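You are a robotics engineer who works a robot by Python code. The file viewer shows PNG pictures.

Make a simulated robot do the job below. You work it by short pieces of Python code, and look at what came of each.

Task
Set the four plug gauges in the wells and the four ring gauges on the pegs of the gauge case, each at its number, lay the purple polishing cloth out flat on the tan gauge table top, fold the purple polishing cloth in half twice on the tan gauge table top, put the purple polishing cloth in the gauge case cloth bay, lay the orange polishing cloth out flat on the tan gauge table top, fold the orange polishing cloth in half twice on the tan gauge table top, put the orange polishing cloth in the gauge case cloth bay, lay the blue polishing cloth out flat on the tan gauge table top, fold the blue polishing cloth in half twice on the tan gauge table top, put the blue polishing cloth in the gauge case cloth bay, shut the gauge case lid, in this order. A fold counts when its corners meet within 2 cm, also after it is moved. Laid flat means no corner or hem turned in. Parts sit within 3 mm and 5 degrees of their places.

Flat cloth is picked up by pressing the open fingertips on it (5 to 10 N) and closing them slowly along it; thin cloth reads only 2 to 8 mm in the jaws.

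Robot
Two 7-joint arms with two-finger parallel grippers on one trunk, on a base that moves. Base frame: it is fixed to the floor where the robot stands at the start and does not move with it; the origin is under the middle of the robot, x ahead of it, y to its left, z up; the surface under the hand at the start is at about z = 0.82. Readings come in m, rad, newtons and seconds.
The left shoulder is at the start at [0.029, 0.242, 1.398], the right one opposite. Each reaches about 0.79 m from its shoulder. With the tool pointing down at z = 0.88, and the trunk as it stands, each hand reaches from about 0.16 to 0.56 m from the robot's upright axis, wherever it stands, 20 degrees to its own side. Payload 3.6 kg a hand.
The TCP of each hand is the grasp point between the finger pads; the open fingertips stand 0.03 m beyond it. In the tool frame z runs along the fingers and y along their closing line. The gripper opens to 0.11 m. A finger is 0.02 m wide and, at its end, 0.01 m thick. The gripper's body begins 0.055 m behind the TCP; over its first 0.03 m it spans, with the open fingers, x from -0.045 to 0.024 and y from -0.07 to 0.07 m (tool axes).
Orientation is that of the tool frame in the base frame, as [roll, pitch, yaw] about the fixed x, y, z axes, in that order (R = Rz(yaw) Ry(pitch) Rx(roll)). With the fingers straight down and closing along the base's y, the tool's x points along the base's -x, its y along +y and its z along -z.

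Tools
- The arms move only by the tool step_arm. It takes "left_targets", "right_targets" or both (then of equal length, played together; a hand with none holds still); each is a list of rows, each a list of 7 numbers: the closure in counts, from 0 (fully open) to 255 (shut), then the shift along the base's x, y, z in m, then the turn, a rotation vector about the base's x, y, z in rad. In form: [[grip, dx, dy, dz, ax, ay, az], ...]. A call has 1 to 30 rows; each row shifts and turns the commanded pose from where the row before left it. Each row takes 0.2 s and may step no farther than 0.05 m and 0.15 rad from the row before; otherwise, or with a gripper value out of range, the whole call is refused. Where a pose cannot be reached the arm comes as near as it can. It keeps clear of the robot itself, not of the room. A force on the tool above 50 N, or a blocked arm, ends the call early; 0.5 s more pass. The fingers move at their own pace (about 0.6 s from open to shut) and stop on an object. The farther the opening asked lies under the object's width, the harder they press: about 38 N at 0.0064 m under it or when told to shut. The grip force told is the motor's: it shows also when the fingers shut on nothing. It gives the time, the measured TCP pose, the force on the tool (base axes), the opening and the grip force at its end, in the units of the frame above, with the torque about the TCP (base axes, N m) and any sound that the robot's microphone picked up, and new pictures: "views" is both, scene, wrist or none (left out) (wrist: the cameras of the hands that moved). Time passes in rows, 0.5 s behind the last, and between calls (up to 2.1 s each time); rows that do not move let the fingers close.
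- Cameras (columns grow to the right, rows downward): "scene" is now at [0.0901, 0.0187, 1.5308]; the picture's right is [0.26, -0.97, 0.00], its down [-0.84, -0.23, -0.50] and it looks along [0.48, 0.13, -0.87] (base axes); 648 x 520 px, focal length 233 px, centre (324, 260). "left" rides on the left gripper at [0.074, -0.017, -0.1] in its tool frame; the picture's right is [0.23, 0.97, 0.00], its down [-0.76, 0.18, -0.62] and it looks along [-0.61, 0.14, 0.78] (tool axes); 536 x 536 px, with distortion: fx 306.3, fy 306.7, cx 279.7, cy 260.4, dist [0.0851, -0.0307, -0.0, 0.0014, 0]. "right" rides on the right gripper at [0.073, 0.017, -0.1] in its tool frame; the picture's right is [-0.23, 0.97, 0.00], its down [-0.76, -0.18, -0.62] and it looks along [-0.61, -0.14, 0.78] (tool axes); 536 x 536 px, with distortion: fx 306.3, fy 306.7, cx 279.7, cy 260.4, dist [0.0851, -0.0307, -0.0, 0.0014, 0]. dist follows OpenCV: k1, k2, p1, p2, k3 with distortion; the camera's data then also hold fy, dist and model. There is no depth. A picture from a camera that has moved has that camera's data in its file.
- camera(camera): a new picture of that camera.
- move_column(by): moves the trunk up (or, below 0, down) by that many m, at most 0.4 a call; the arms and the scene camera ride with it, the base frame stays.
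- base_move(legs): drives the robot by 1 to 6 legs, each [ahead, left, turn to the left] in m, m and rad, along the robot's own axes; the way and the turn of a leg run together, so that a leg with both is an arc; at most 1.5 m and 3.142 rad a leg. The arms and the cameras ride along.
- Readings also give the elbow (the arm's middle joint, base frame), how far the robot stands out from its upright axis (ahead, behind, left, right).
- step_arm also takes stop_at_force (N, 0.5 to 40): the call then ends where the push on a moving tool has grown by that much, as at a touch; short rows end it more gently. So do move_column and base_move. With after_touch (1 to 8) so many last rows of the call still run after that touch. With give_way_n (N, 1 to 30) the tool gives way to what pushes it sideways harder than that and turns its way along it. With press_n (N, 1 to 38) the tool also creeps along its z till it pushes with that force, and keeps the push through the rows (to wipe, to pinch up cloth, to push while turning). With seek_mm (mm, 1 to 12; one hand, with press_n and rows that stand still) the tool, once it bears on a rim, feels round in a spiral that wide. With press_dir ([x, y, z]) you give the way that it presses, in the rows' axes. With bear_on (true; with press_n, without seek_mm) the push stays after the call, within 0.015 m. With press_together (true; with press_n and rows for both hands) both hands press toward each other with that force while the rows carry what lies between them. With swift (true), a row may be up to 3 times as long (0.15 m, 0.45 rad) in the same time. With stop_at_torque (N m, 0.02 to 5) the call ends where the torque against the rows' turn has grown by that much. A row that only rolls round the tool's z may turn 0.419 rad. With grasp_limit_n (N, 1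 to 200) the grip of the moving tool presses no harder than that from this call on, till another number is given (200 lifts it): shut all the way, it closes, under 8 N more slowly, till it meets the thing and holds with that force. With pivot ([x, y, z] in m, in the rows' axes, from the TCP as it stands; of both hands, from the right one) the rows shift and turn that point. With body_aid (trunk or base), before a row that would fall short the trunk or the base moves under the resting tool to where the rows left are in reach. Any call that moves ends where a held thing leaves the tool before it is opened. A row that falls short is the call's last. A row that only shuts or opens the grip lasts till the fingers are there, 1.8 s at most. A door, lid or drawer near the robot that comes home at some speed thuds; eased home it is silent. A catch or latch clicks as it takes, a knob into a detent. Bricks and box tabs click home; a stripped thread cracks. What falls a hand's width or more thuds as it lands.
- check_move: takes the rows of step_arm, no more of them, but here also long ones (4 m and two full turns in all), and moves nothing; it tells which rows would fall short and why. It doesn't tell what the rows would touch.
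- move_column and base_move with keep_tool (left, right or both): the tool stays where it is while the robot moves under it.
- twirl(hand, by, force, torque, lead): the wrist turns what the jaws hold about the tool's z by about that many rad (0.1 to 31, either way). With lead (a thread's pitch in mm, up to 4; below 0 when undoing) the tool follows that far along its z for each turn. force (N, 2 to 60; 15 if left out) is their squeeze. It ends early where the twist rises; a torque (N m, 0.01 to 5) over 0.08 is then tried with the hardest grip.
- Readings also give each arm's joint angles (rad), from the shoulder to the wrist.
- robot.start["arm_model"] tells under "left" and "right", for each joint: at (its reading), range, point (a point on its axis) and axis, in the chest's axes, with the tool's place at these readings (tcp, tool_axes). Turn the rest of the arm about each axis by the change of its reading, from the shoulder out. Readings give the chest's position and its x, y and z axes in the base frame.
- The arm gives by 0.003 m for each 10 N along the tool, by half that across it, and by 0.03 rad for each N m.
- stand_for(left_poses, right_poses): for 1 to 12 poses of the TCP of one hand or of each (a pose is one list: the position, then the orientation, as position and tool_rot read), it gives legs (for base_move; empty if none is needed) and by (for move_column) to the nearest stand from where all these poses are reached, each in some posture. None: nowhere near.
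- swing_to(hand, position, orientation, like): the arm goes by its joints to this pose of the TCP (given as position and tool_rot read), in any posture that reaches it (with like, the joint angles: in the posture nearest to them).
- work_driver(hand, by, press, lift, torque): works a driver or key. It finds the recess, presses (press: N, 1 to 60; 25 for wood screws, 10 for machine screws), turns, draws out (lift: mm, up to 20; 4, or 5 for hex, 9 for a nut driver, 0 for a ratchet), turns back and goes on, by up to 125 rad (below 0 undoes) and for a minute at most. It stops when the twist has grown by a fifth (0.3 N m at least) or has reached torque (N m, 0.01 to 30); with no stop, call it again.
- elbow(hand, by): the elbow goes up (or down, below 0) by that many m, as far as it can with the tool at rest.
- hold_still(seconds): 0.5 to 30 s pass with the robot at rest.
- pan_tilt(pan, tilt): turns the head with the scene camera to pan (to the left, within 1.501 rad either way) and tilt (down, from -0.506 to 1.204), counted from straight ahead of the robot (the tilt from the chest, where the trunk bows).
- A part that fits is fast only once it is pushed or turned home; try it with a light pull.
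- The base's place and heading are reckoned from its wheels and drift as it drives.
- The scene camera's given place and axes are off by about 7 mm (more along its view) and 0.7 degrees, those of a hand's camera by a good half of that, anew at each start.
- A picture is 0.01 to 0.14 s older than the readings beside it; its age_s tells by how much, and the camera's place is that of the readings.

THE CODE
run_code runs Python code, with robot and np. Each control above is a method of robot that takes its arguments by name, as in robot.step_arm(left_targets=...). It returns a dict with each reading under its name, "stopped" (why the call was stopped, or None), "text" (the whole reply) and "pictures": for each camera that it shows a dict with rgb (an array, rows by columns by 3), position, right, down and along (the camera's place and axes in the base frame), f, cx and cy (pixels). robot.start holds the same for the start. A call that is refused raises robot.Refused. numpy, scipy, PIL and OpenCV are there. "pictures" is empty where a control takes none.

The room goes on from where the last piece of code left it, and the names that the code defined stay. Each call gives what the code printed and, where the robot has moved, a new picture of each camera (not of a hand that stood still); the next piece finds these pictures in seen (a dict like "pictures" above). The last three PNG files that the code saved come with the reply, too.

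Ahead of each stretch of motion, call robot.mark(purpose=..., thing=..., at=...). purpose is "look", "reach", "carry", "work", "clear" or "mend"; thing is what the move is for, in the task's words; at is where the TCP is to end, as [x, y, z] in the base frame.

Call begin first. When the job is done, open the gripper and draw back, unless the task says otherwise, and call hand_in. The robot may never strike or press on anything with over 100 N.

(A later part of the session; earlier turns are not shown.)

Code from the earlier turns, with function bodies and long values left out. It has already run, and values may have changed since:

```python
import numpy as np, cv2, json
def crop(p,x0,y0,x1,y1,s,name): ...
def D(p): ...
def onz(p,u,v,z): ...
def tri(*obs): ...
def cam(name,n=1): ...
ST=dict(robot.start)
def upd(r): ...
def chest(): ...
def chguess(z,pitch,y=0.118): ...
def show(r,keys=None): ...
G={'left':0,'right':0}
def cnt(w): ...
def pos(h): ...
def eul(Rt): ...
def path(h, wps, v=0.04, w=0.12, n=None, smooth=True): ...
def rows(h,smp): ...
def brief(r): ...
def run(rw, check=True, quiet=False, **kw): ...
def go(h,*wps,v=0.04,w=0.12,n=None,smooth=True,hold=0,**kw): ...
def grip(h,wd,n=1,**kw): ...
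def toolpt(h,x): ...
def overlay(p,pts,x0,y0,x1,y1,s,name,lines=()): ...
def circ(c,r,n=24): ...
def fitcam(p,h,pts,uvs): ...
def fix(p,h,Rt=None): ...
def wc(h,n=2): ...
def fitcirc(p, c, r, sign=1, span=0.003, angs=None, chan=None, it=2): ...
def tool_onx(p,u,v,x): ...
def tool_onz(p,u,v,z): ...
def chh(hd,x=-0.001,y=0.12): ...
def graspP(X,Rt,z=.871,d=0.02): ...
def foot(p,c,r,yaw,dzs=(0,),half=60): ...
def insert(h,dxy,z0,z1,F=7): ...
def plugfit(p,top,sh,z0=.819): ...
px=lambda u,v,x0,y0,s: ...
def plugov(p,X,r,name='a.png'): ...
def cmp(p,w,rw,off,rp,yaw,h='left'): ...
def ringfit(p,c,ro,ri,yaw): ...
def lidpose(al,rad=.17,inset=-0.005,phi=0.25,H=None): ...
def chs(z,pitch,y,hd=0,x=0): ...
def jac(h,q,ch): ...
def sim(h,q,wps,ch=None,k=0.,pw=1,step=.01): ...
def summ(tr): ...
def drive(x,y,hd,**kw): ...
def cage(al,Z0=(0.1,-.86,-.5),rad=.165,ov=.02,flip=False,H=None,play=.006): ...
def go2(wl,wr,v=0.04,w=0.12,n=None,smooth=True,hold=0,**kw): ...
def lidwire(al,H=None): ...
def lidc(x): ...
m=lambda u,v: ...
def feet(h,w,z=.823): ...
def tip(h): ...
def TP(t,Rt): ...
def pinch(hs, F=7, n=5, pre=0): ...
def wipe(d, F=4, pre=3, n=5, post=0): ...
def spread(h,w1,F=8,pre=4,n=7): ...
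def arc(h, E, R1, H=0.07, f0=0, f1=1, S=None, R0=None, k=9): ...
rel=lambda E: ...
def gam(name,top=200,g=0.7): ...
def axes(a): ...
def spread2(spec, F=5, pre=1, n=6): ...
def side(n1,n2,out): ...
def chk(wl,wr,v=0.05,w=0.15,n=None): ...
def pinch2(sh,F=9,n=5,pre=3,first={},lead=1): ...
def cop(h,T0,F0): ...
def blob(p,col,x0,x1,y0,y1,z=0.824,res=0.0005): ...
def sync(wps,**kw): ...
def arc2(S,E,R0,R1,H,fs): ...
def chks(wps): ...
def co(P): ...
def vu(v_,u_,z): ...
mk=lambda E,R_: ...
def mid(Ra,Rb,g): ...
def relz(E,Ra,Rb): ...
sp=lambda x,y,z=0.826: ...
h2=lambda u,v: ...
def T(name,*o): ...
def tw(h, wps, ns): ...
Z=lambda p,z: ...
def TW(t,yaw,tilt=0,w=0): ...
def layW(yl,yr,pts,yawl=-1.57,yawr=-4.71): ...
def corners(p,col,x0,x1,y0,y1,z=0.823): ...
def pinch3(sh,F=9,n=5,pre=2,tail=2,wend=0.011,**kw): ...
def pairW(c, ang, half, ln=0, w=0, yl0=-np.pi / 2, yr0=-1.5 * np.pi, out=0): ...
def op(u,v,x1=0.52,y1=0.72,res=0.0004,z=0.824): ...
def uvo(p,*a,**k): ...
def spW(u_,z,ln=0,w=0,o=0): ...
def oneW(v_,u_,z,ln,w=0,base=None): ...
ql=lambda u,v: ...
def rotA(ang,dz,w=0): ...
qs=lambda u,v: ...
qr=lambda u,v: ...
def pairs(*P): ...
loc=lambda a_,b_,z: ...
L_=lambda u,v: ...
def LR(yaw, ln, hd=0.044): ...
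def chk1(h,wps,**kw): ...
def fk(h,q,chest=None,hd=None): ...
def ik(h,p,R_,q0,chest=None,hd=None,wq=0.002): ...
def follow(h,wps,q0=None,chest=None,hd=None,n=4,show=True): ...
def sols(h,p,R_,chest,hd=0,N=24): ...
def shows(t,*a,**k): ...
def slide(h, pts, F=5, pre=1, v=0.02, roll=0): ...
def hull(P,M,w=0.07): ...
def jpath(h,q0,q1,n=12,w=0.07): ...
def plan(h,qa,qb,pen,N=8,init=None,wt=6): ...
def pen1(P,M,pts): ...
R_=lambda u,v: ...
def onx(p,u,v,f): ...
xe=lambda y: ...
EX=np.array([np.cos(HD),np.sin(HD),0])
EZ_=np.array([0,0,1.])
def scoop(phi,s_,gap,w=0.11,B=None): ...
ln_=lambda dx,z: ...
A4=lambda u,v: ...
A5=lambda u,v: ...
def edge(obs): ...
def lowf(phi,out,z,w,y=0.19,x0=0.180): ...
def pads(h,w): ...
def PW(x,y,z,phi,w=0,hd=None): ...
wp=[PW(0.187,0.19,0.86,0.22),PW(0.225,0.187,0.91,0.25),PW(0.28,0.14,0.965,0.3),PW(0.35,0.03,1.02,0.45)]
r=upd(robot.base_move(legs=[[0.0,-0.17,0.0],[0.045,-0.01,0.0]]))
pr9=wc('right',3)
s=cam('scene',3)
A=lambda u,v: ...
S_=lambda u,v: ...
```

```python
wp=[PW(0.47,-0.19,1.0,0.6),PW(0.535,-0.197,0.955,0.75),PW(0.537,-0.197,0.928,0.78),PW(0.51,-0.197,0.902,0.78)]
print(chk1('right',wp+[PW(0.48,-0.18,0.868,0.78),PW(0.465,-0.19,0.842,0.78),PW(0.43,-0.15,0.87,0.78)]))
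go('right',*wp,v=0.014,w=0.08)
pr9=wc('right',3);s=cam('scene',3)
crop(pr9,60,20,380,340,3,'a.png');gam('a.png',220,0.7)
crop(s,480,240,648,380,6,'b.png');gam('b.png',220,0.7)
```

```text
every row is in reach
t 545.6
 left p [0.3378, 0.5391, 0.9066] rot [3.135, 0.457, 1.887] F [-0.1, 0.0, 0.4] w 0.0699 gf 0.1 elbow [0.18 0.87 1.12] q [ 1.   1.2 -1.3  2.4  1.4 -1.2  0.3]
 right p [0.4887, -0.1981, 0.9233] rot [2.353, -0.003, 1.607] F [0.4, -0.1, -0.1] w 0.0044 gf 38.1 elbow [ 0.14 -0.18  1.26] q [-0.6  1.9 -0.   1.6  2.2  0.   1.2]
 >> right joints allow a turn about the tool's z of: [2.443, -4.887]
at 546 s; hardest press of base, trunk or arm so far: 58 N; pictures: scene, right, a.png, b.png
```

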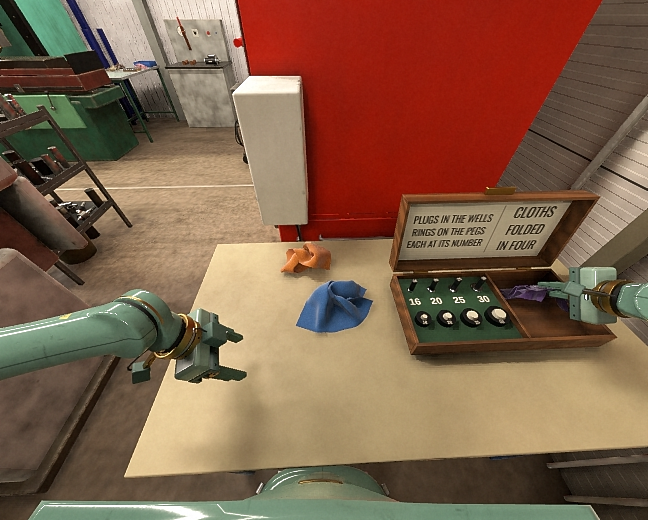

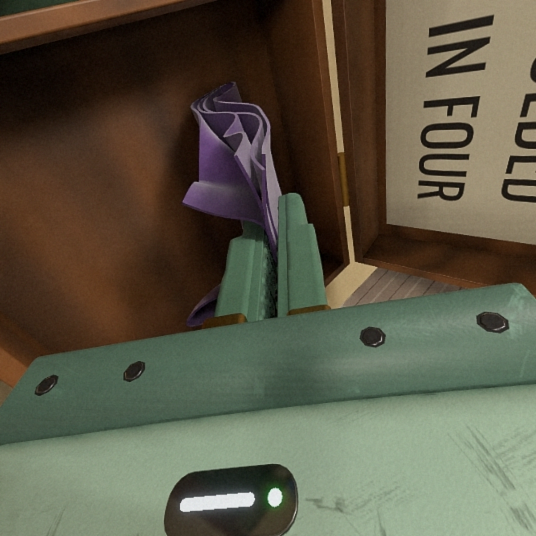

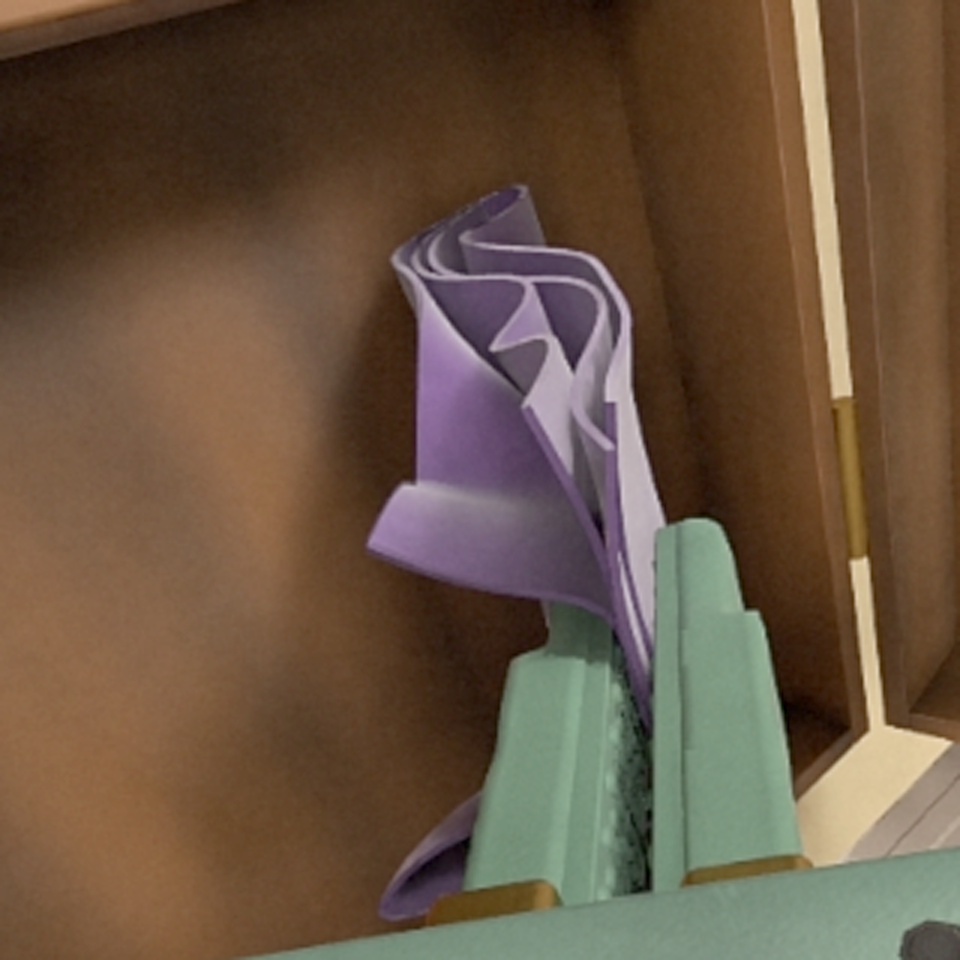

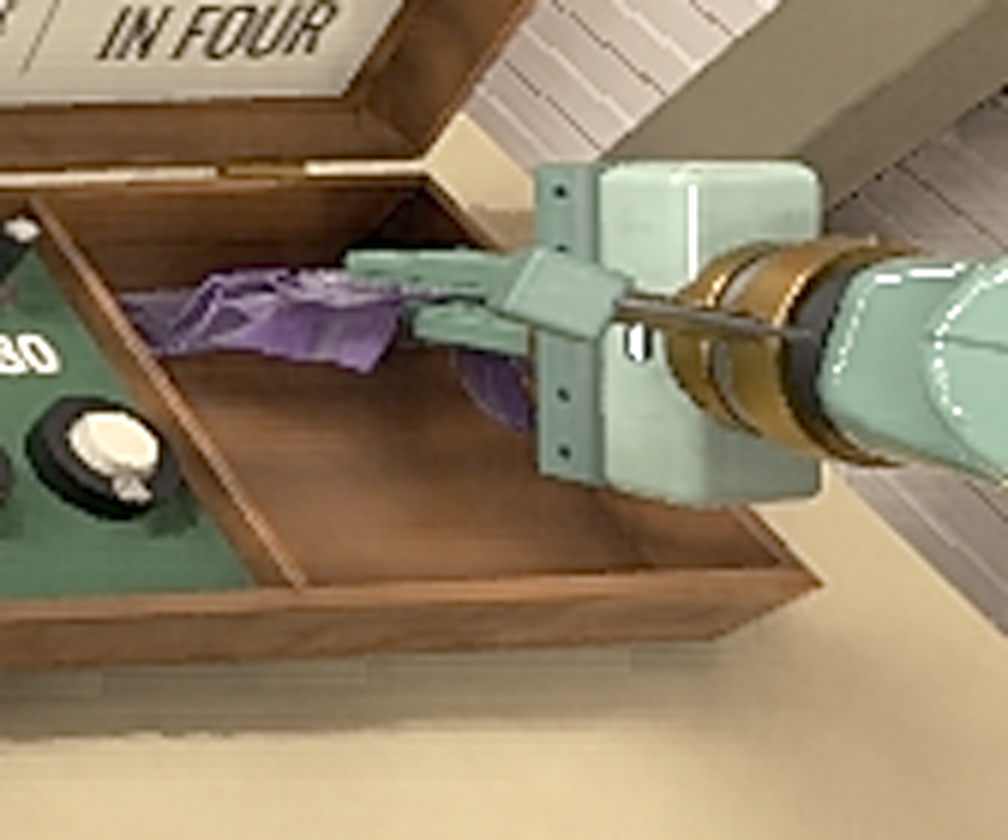

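```python
go('right',PW(0.486,-0.197,0.882,0.78),PW(0.474,-0.180,0.858,0.78),v=0.008,w=0.08,stop_at_force=6)
pr9=wc('right',3);s=cam('scene',3)
crop(pr9,60,20,380,340,3,'a.png');gam('a.png',200,0.7)
crop(s,480,250,648,390,6,'b.png');gam('b.png',200,0.7)
```

```text
t 548.9
 left p [0.3376, 0.539, 0.9066] rot [3.135, 0.457, 1.887] F [-0.2, 0.0, 0.4] w 0.0699 gf 0.2 elbow [0.18 0.87 1.12] q [ 1.   1.2 -1.3  2.4  1.4 -1.2  0.3]
 right p [0.4518, -0.1802, 0.8787] rot [2.351, 0.007, 1.607] F [0.3, -0.4, -0.1] w 0.0044 gf 38.3 elbow [ 0.15 -0.19  1.25] q [-0.7  1.9 -0.1  1.7  2.2  0.2  1.1]
 >> right joints allow a turn about the tool's z of: [2.618, -4.712]
at 549 s; hardest press of base, trunk or arm so far: 58 N; pictures: scene, right, a.png, b.png
```

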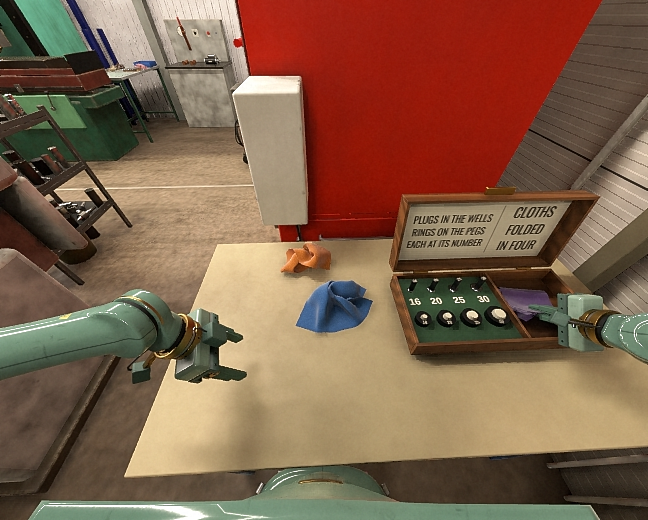

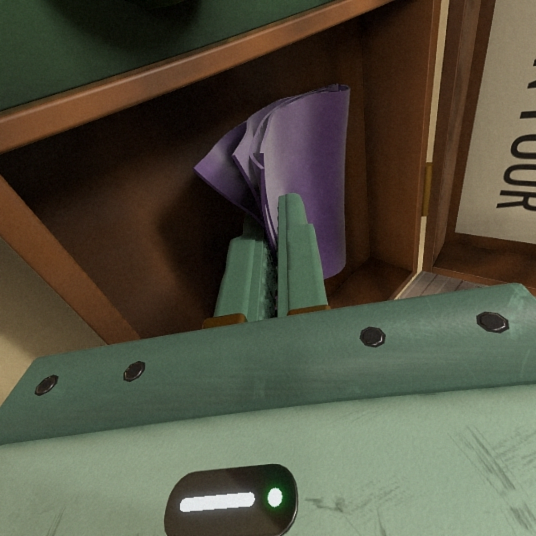

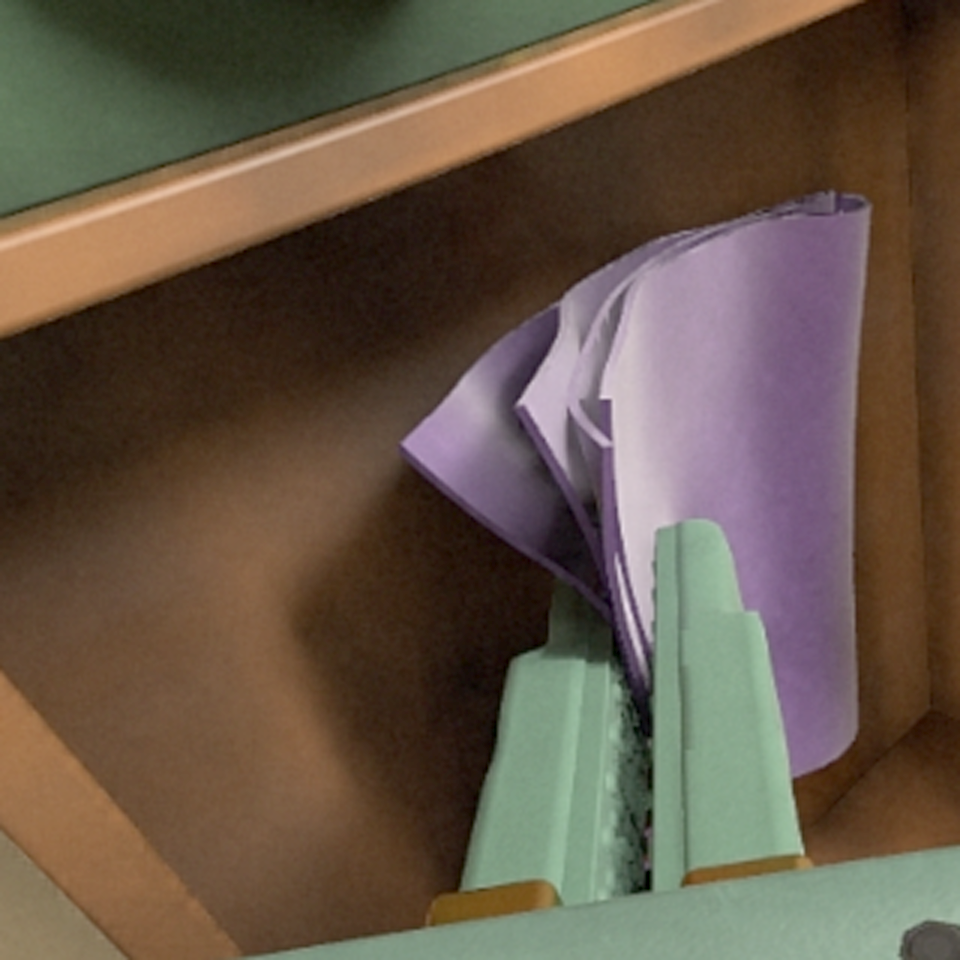

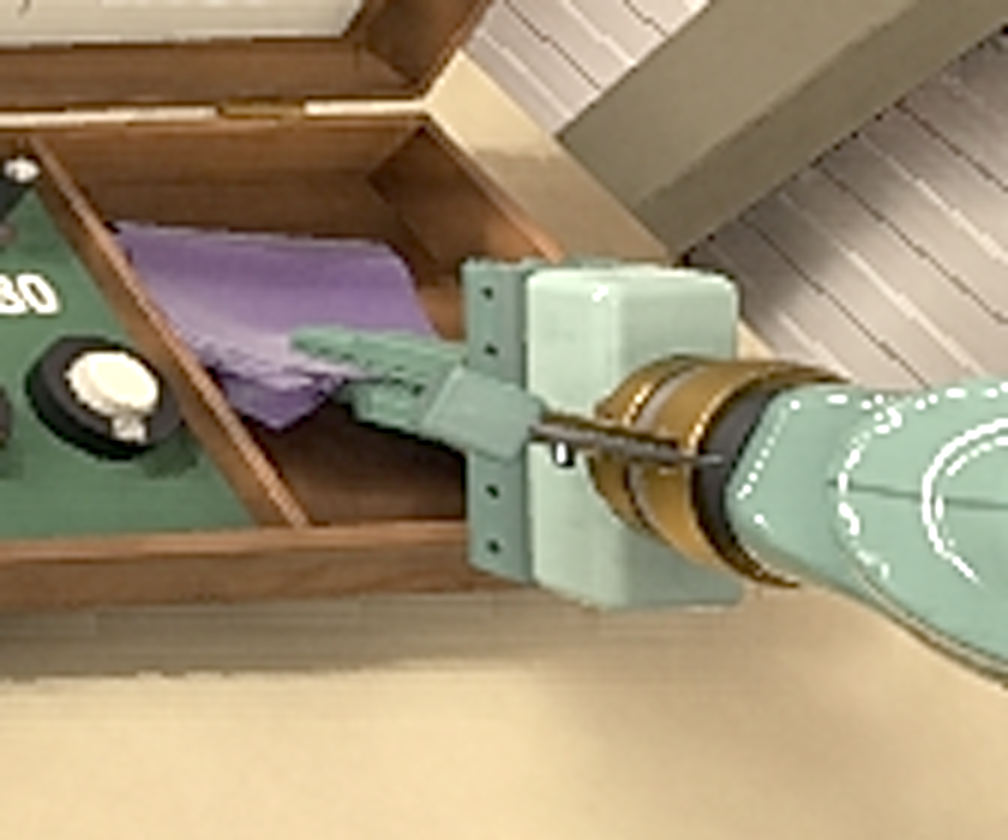

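```python
r=go('right',PW(0.467,-0.188,0.841,0.78),v=0.005,w=0.08,stop_at_force=4)
pr9=wc('right',3)
crop(pr9,60,20,380,340,3,'a.png');gam('a.png',200,0.7)
if not r['stopped']:
    nn=EX*np.sin(.78)+EZ_*np.cos(.78);t_=tip('right')
    robot.mark(purpose='clear',thing='purple polishing cloth',at=[0.41,-0.18,0.9])
    sync({'right':[PW(*(t_+nn*(w_-0.0044)/2),0.78,w_) for w_ in(0.010,0.016,0.022,0.022)]})
    pr10=wc('right',3);s=cam('scene',3)
    crop(pr10,60,20,380,340,3,'b.png');gam('b.png',200,0.7)
    crop(s,480,250,648,390,6,'c.png');gam('c.png',200,0.7)
```

```text
t 550.5
 left p [0.3377, 0.5393, 0.9064] rot [3.135, 0.457, 1.887] F [-0.3, 0.1, 0.6] w 0.0699 gf 0.0 elbow [0.18 0.87 1.12] q [ 1.   1.2 -1.3  2.4  1.4 -1.2  0.3]
 right p [0.446, -0.1882, 0.8627] rot [2.349, -0.002, 1.608] F [0.3, 0.0, 1.3] w 0.0044 gf 37.8 elbow [ 0.13 -0.19  1.22] q [-0.8  1.8  0.1  1.7  2.1  0.2  1.1]
 >> right joints allow a turn about the tool's z of: [2.618, -4.712]
t 551.6
 left p [0.3372, 0.5393, 0.9065] rot [3.135, 0.457, 1.887] F [0.1, -0.1, 0.4] w 0.0699 gf 0.0 elbow [0.18 0.87 1.12] q [ 1.   1.2 -1.3  2.4  1.4 -1.2  0.3]
 right p [0.4478, -0.1892, 0.8671] rot [2.351, -0.004, 1.616] F [-3.3, -0.4, 3.6] w 0.0221 gf 0.0 elbow [ 0.13 -0.19  1.22] q [-0.8  1.8  0.1  1.6  2.1  0.1  1.1]
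 >> right joints allow a turn about the tool's z of: [2.618, -4.712]
 >> stopped in row 3 (right hand): the force on the tool passed its limit at 73 N (the readings are from after the stop); the commanded pose is now the measured one
at 552 s; hardest force stop 73 N; hardest press of base, trunk or arm so far: 58 N; pictures: scene, right, a.png, b.png, c.png
```

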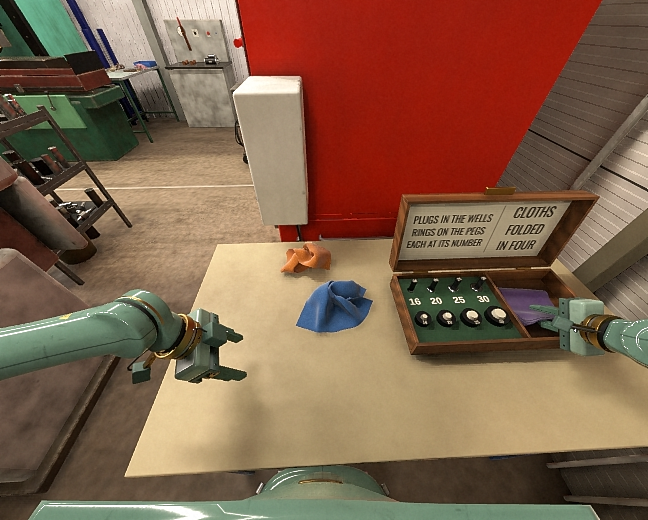

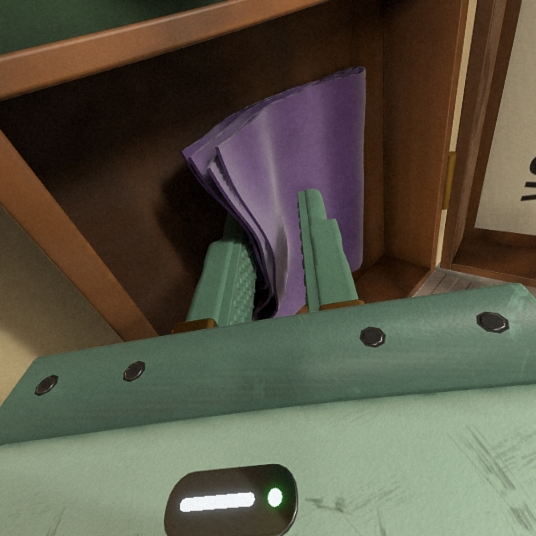

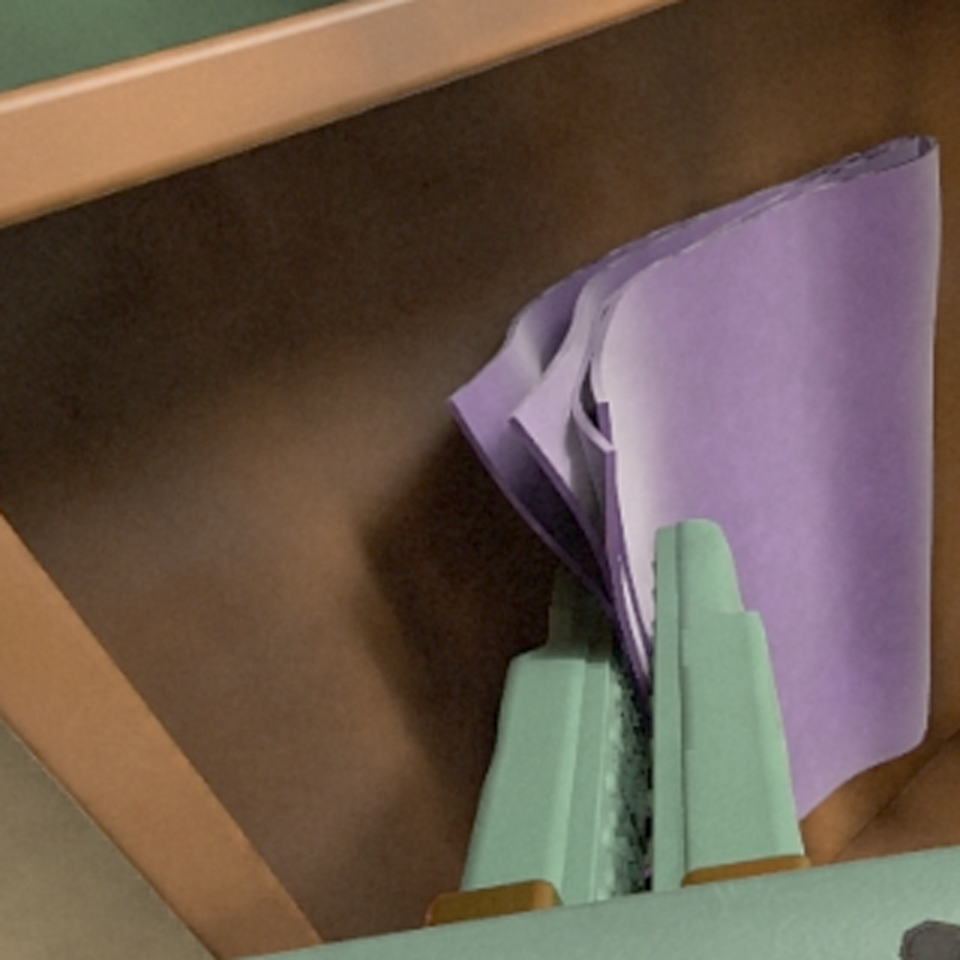

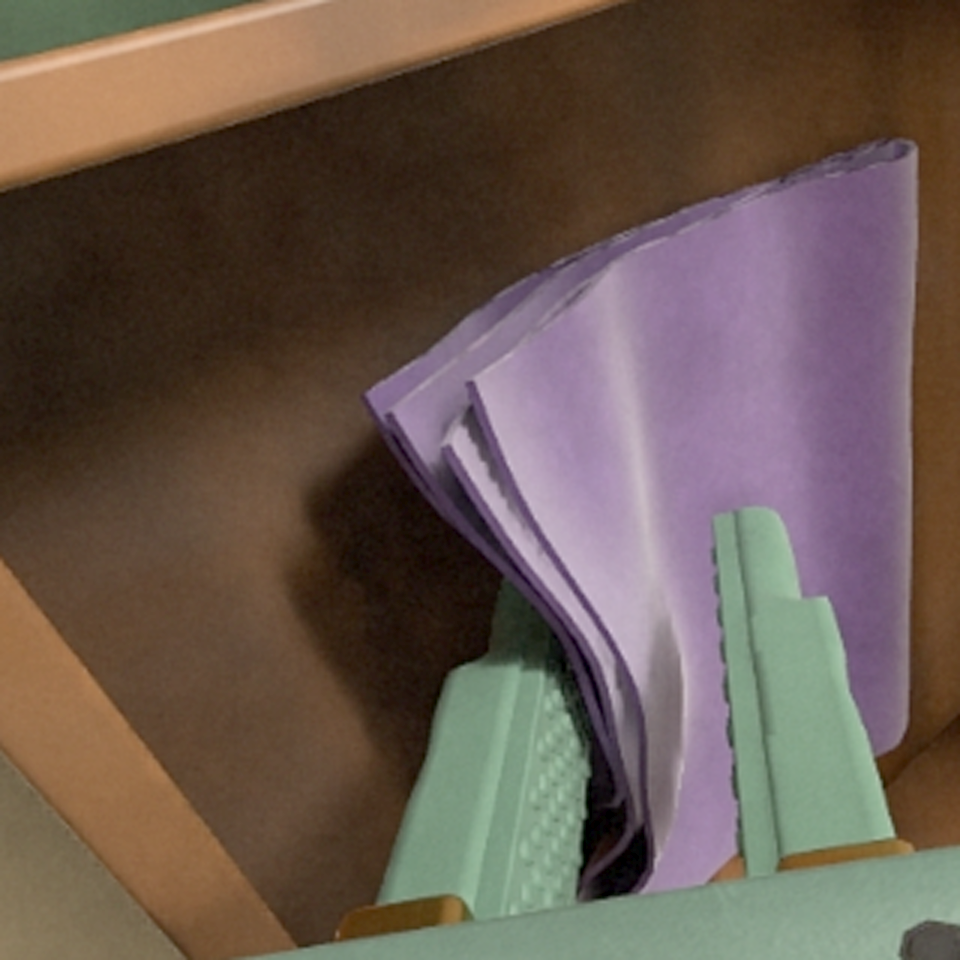

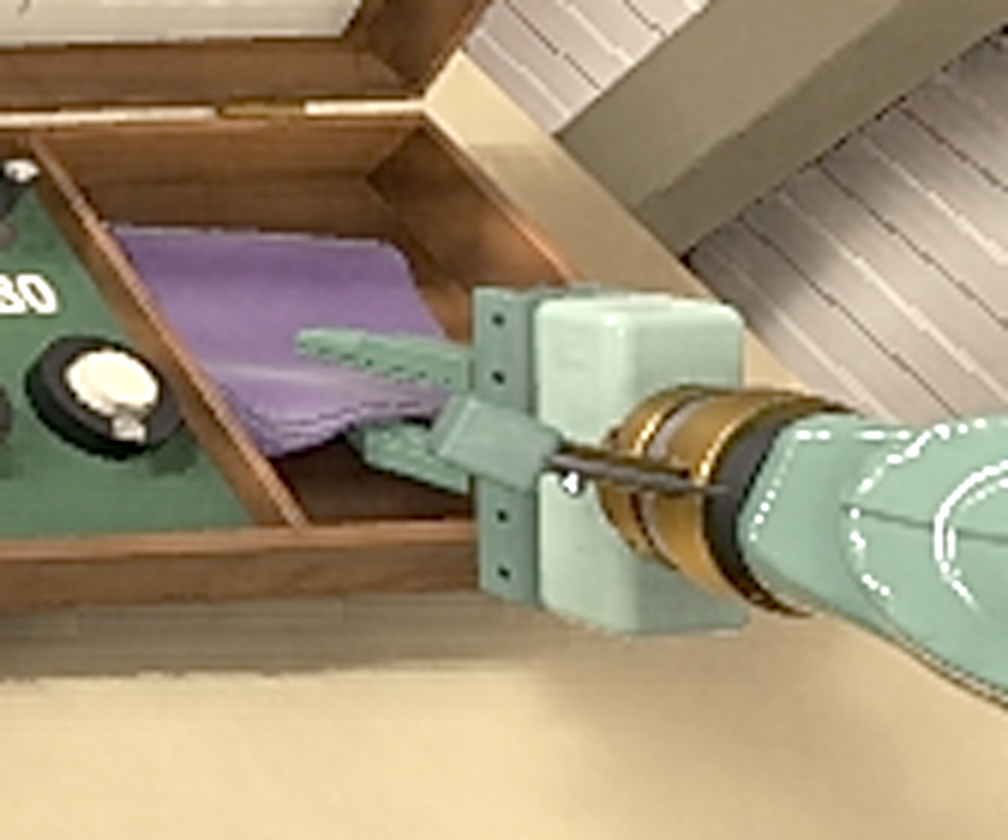

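```python
G['right']=cnt(0.022)
t_=tip('right');dd=EX*np.cos(.78)-EZ_*np.sin(.78)
r=go('right',PW(*(t_-dd*0.008+nn*0.002),0.78,0.022),PW(*(t_-dd*0.045+nn*0.002),0.85,0.022),PW(0.42,-0.195,0.91,0.95,0.04),v=0.008,w=0.08,stop_at_force=10)
pr10=wc('right',4);s=cam('scene',4)
crop(pr10,60,0,460,340,3,'b.png');gam('b.png',200,0.7)
crop(s,480,250,648,390,6,'c.png');gam('c.png',200,0.7)
```

```text
t 555.5
 left p [0.3378, 0.5392, 0.9064] rot [3.135, 0.457, 1.887] F [0.0, 0.0, 0.3] w 0.0699 gf 0.1 elbow [0.18 0.87 1.12] q [ 1.   1.2 -1.3  2.4  1.4 -1.2  0.3]
 right p [0.4043, -0.1959, 0.933] rot [2.513, 0.0, 1.609] F [0.3, -0.2, -0.1] w 0.0403 gf 0.2 elbow [ 0.11 -0.18  1.31] q [-0.1  2.  -0.6  1.8  2.2 -0.   1.2]
 >> right joints allow a turn about the tool's z of: [2.269, -6.283]
at 556 s; hardest press of base, trunk or arm so far: 58 N; pictures: scene, right, b.png, c.png
```

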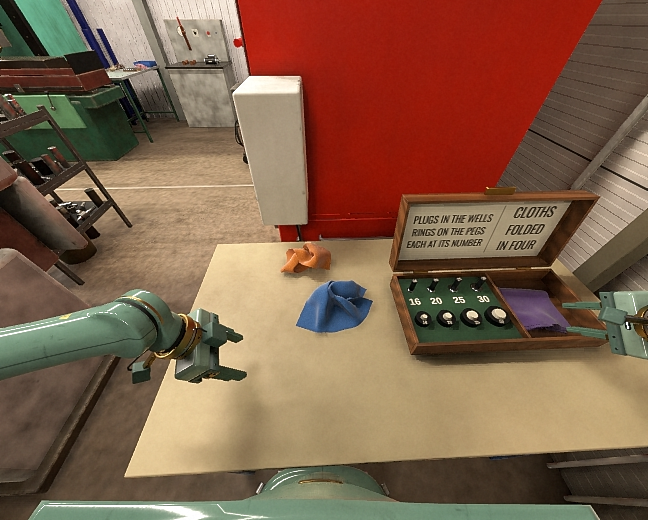

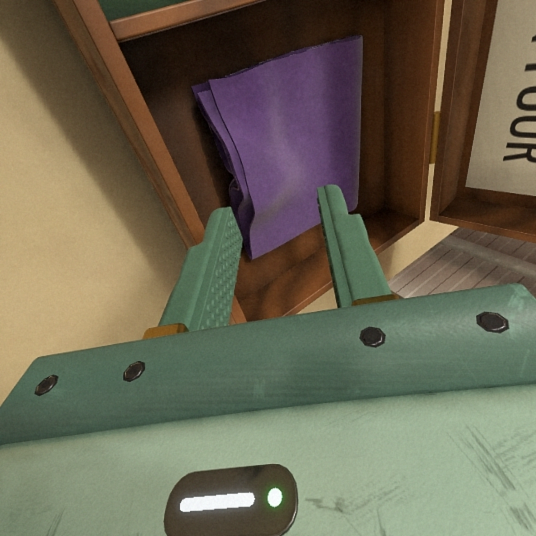

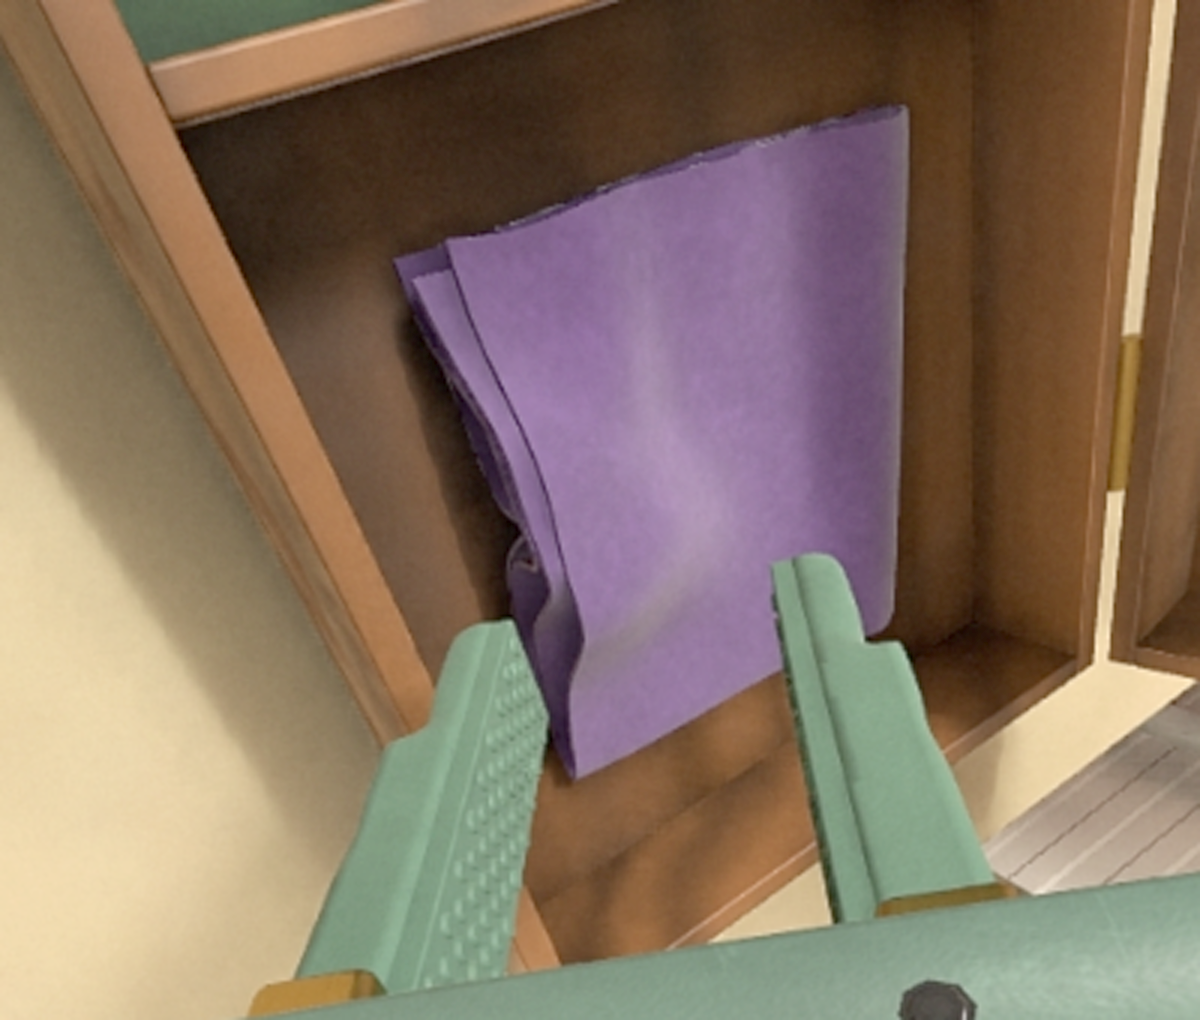

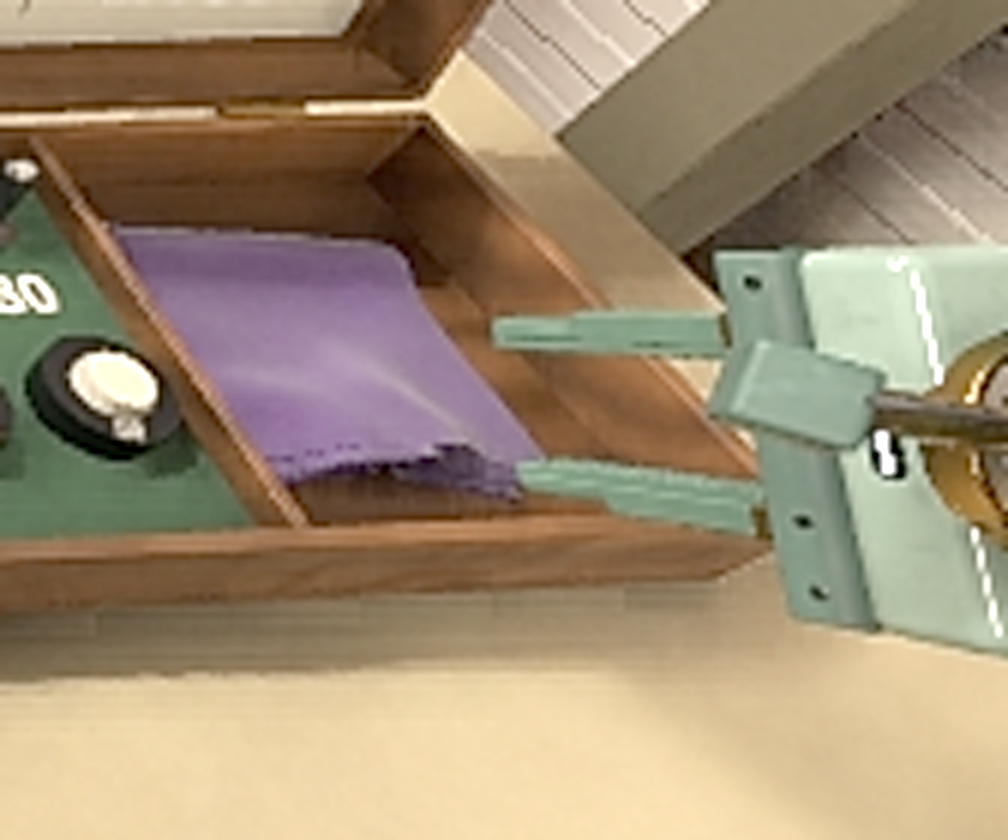

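```python
pr10=wc('right',8);s=cam('scene',8)
crop(pr10,205,140,285,270,8,'a.png');gam('a.png',130,0.6)
crop(s,520,310,580,342,20,'b.png');gam('b.png',150,0.6)
crop(pr10,180,65,240,125,10,'c.png');gam('c.png',130,0.6)
```

```text
at 556 s; hardest press of base, trunk or arm so far: 58 N; pictures: a.png, b.png, c.png
```

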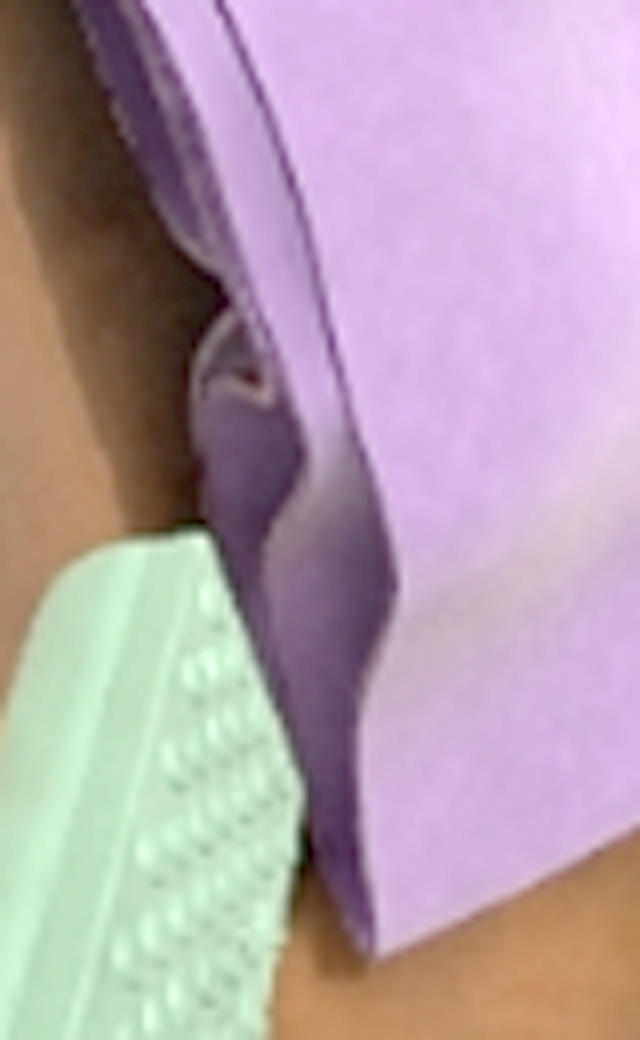

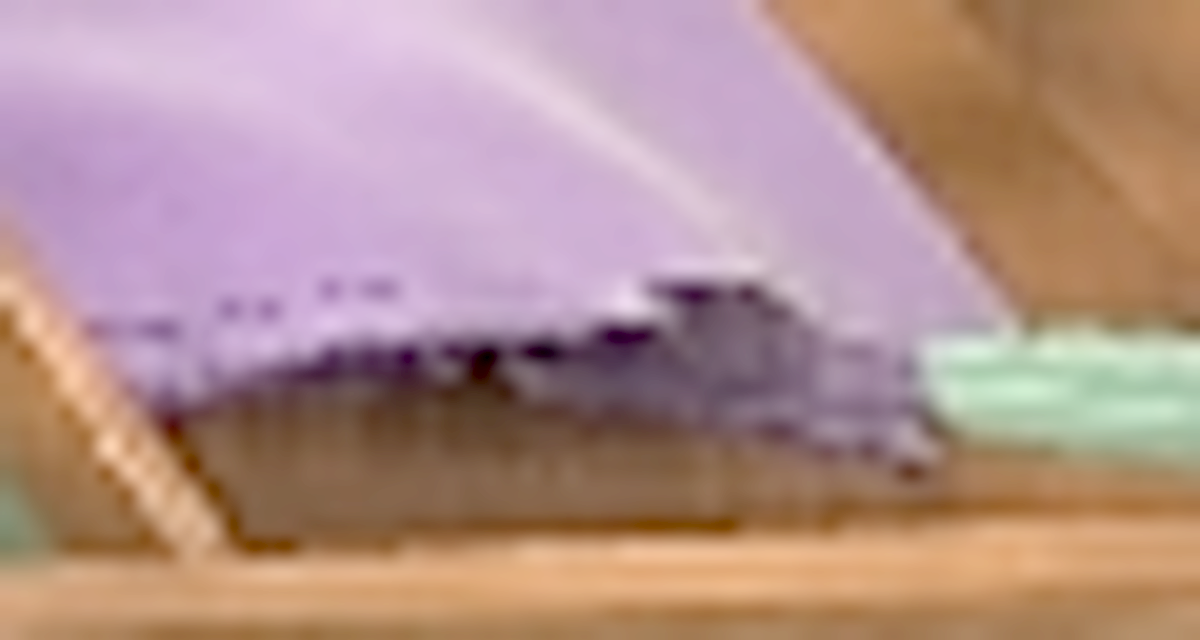

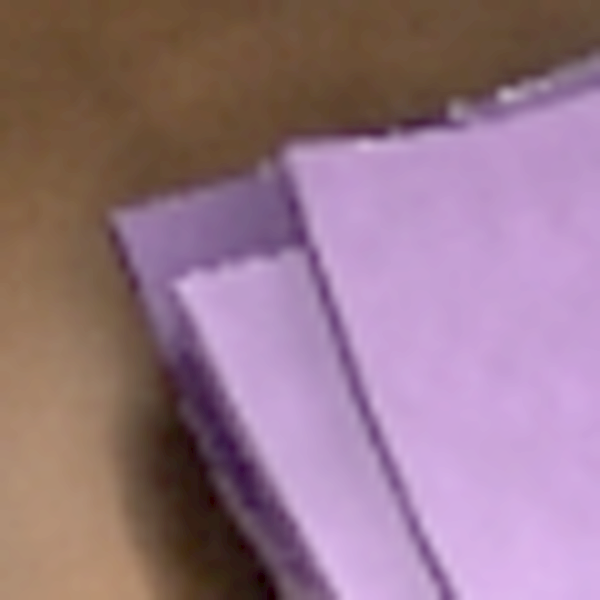

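```python
wp=[TW((0.435,-0.215,0.925),-0.45,0.25,0.05)]
print(chk1('right',wp));follow('right',wp)
go('right',*wp,v=0.03,w=0.13)
pr11=wc('right',6);s=cam('scene',6)
crop(pr11,60,0,460,300,3,'b.png');gam('b.png',160,0.7)
crop(s,500,280,600,345,12,'c.png');gam('c.png',160,0.7)
```

```text
every row is in reach
    [-0.4   1.98 -0.1   1.65  2.   -0.83  0.83] 0.0 elbow [ 0.15 -0.17  1.3 ]
t 558.3
 left p [0.3378, 0.5391, 0.9064] rot [3.135, 0.457, 1.887] F [-0.2, 0.3, 0.5] w 0.0699 gf 0.2 elbow [0.18 0.87 1.12] q [ 1.   1.2 -1.3  2.4  1.4 -1.2  0.3]
 right p [0.4275, -0.2109, 0.9541] rot [-3.136, 0.253, 2.694] F [0.0, 0.0, 0.0] w 0.0491 gf 0.0 elbow [ 0.16 -0.16  1.32] q [-0.4  2.1 -0.2  1.7  2.1 -0.7  0.8]
 >> right joints allow a turn about the tool's z of: [2.793, -3.84]
at 558 s; hardest press of base, trunk or arm so far: 58 N; pictures: scene, right, b.png, c.png
```

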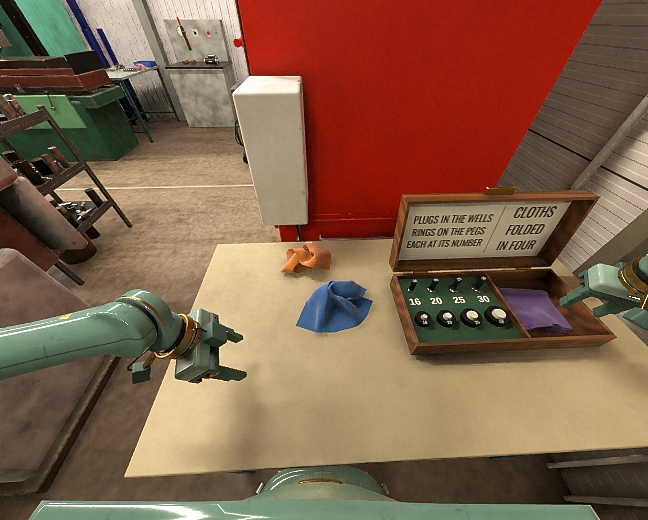

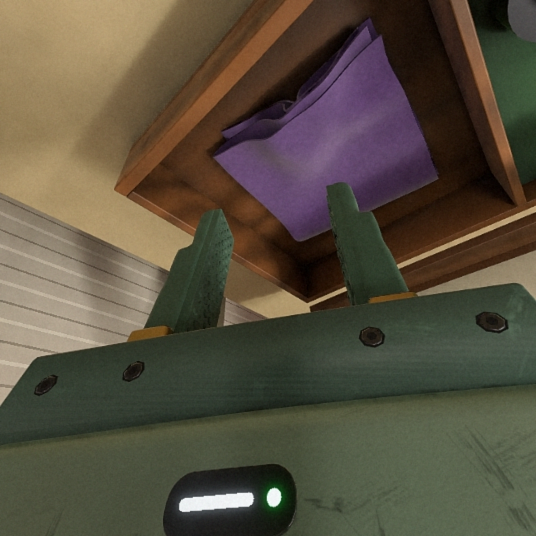

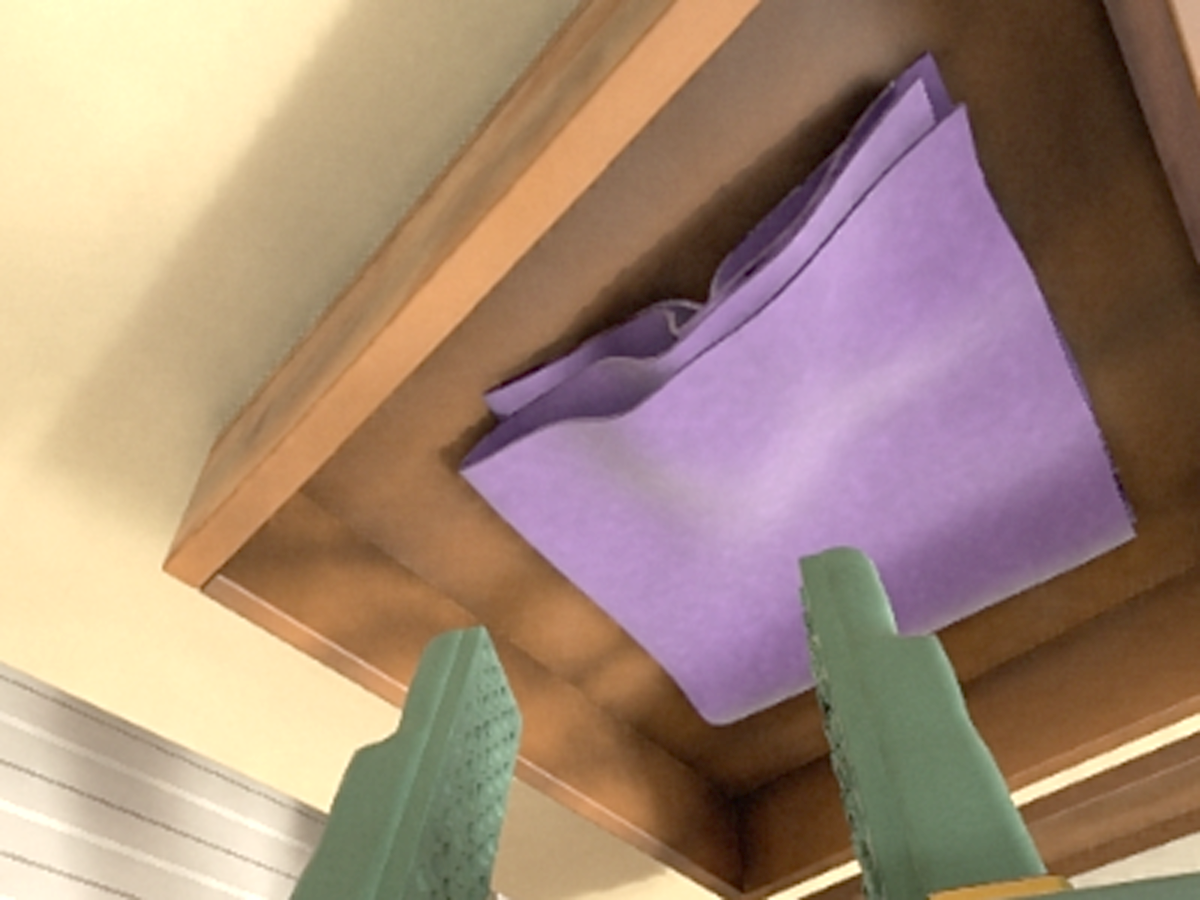

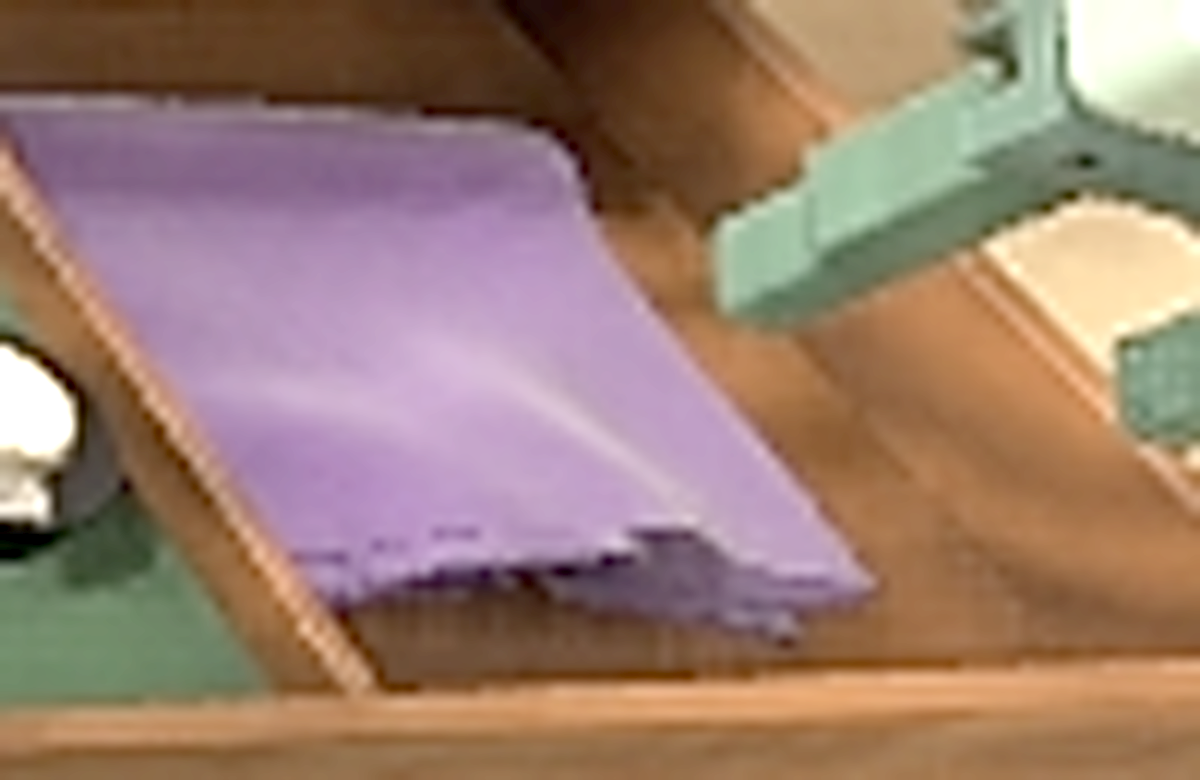

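```python
A=lambda u,v:(pr11,*px(u,v,60,0,3));S_=lambda u,v:(s,*px(u,v,500,280,12))
Cc=lambda u,v:(pr10,*px(u,v,180,65,10));Aa=lambda u,v:(pr10,*px(u,v,205,140,8))
U=T('near up',A(461,469),Aa(373,960));U2=T('near up s',A(461,469),S_(878,592));Lw=T('near low',A(485,394),S_(795,642));print(np.linalg.norm(U2-Lw))
L2=T('L2',A(928,52),Cc(108,213));L3=T('L3',A(920,80),Cc(173,282));L4=T('L4',A(964,104),Cc(283,148));print(pairs(L2,L3,L4))
crop(pr11,335,5,395,65,12,'a.png');gam('a.png',110,0.6)
crop(pr11,205,85,315,170,9,'b.png');gam('b.png',110,0.6)
```

```text
near up [ 0.4294 -0.2639  0.8354] [ 0.2778 -0.4205] [0.0001, 0.0001]
near up s [ 0.4365 -0.2732  0.819 ] [ 0.2803 -0.432 ] [0.0003, 0.0003]
near low [ 0.4299 -0.2576  0.81  ] [ 0.2809 -0.415 ] [0.0004, 0.0004]
0.019218700630847
L2 [ 0.4302 -0.1421  0.8276] [ 0.33   -0.3105] [0.0005, 0.0005]
L3 [ 0.4297 -0.1452  0.8357] [ 0.3281 -0.3131] [0.0005, 0.0005]
L4 [ 0.4379 -0.1407  0.8363] [ 0.3375 -0.3125] [0.0004, 0.0004]
[0.0087, 0.0117, 0.0094]
at 558 s; hardest press of base, trunk or arm so far: 58 N; pictures: a.png, b.png
```

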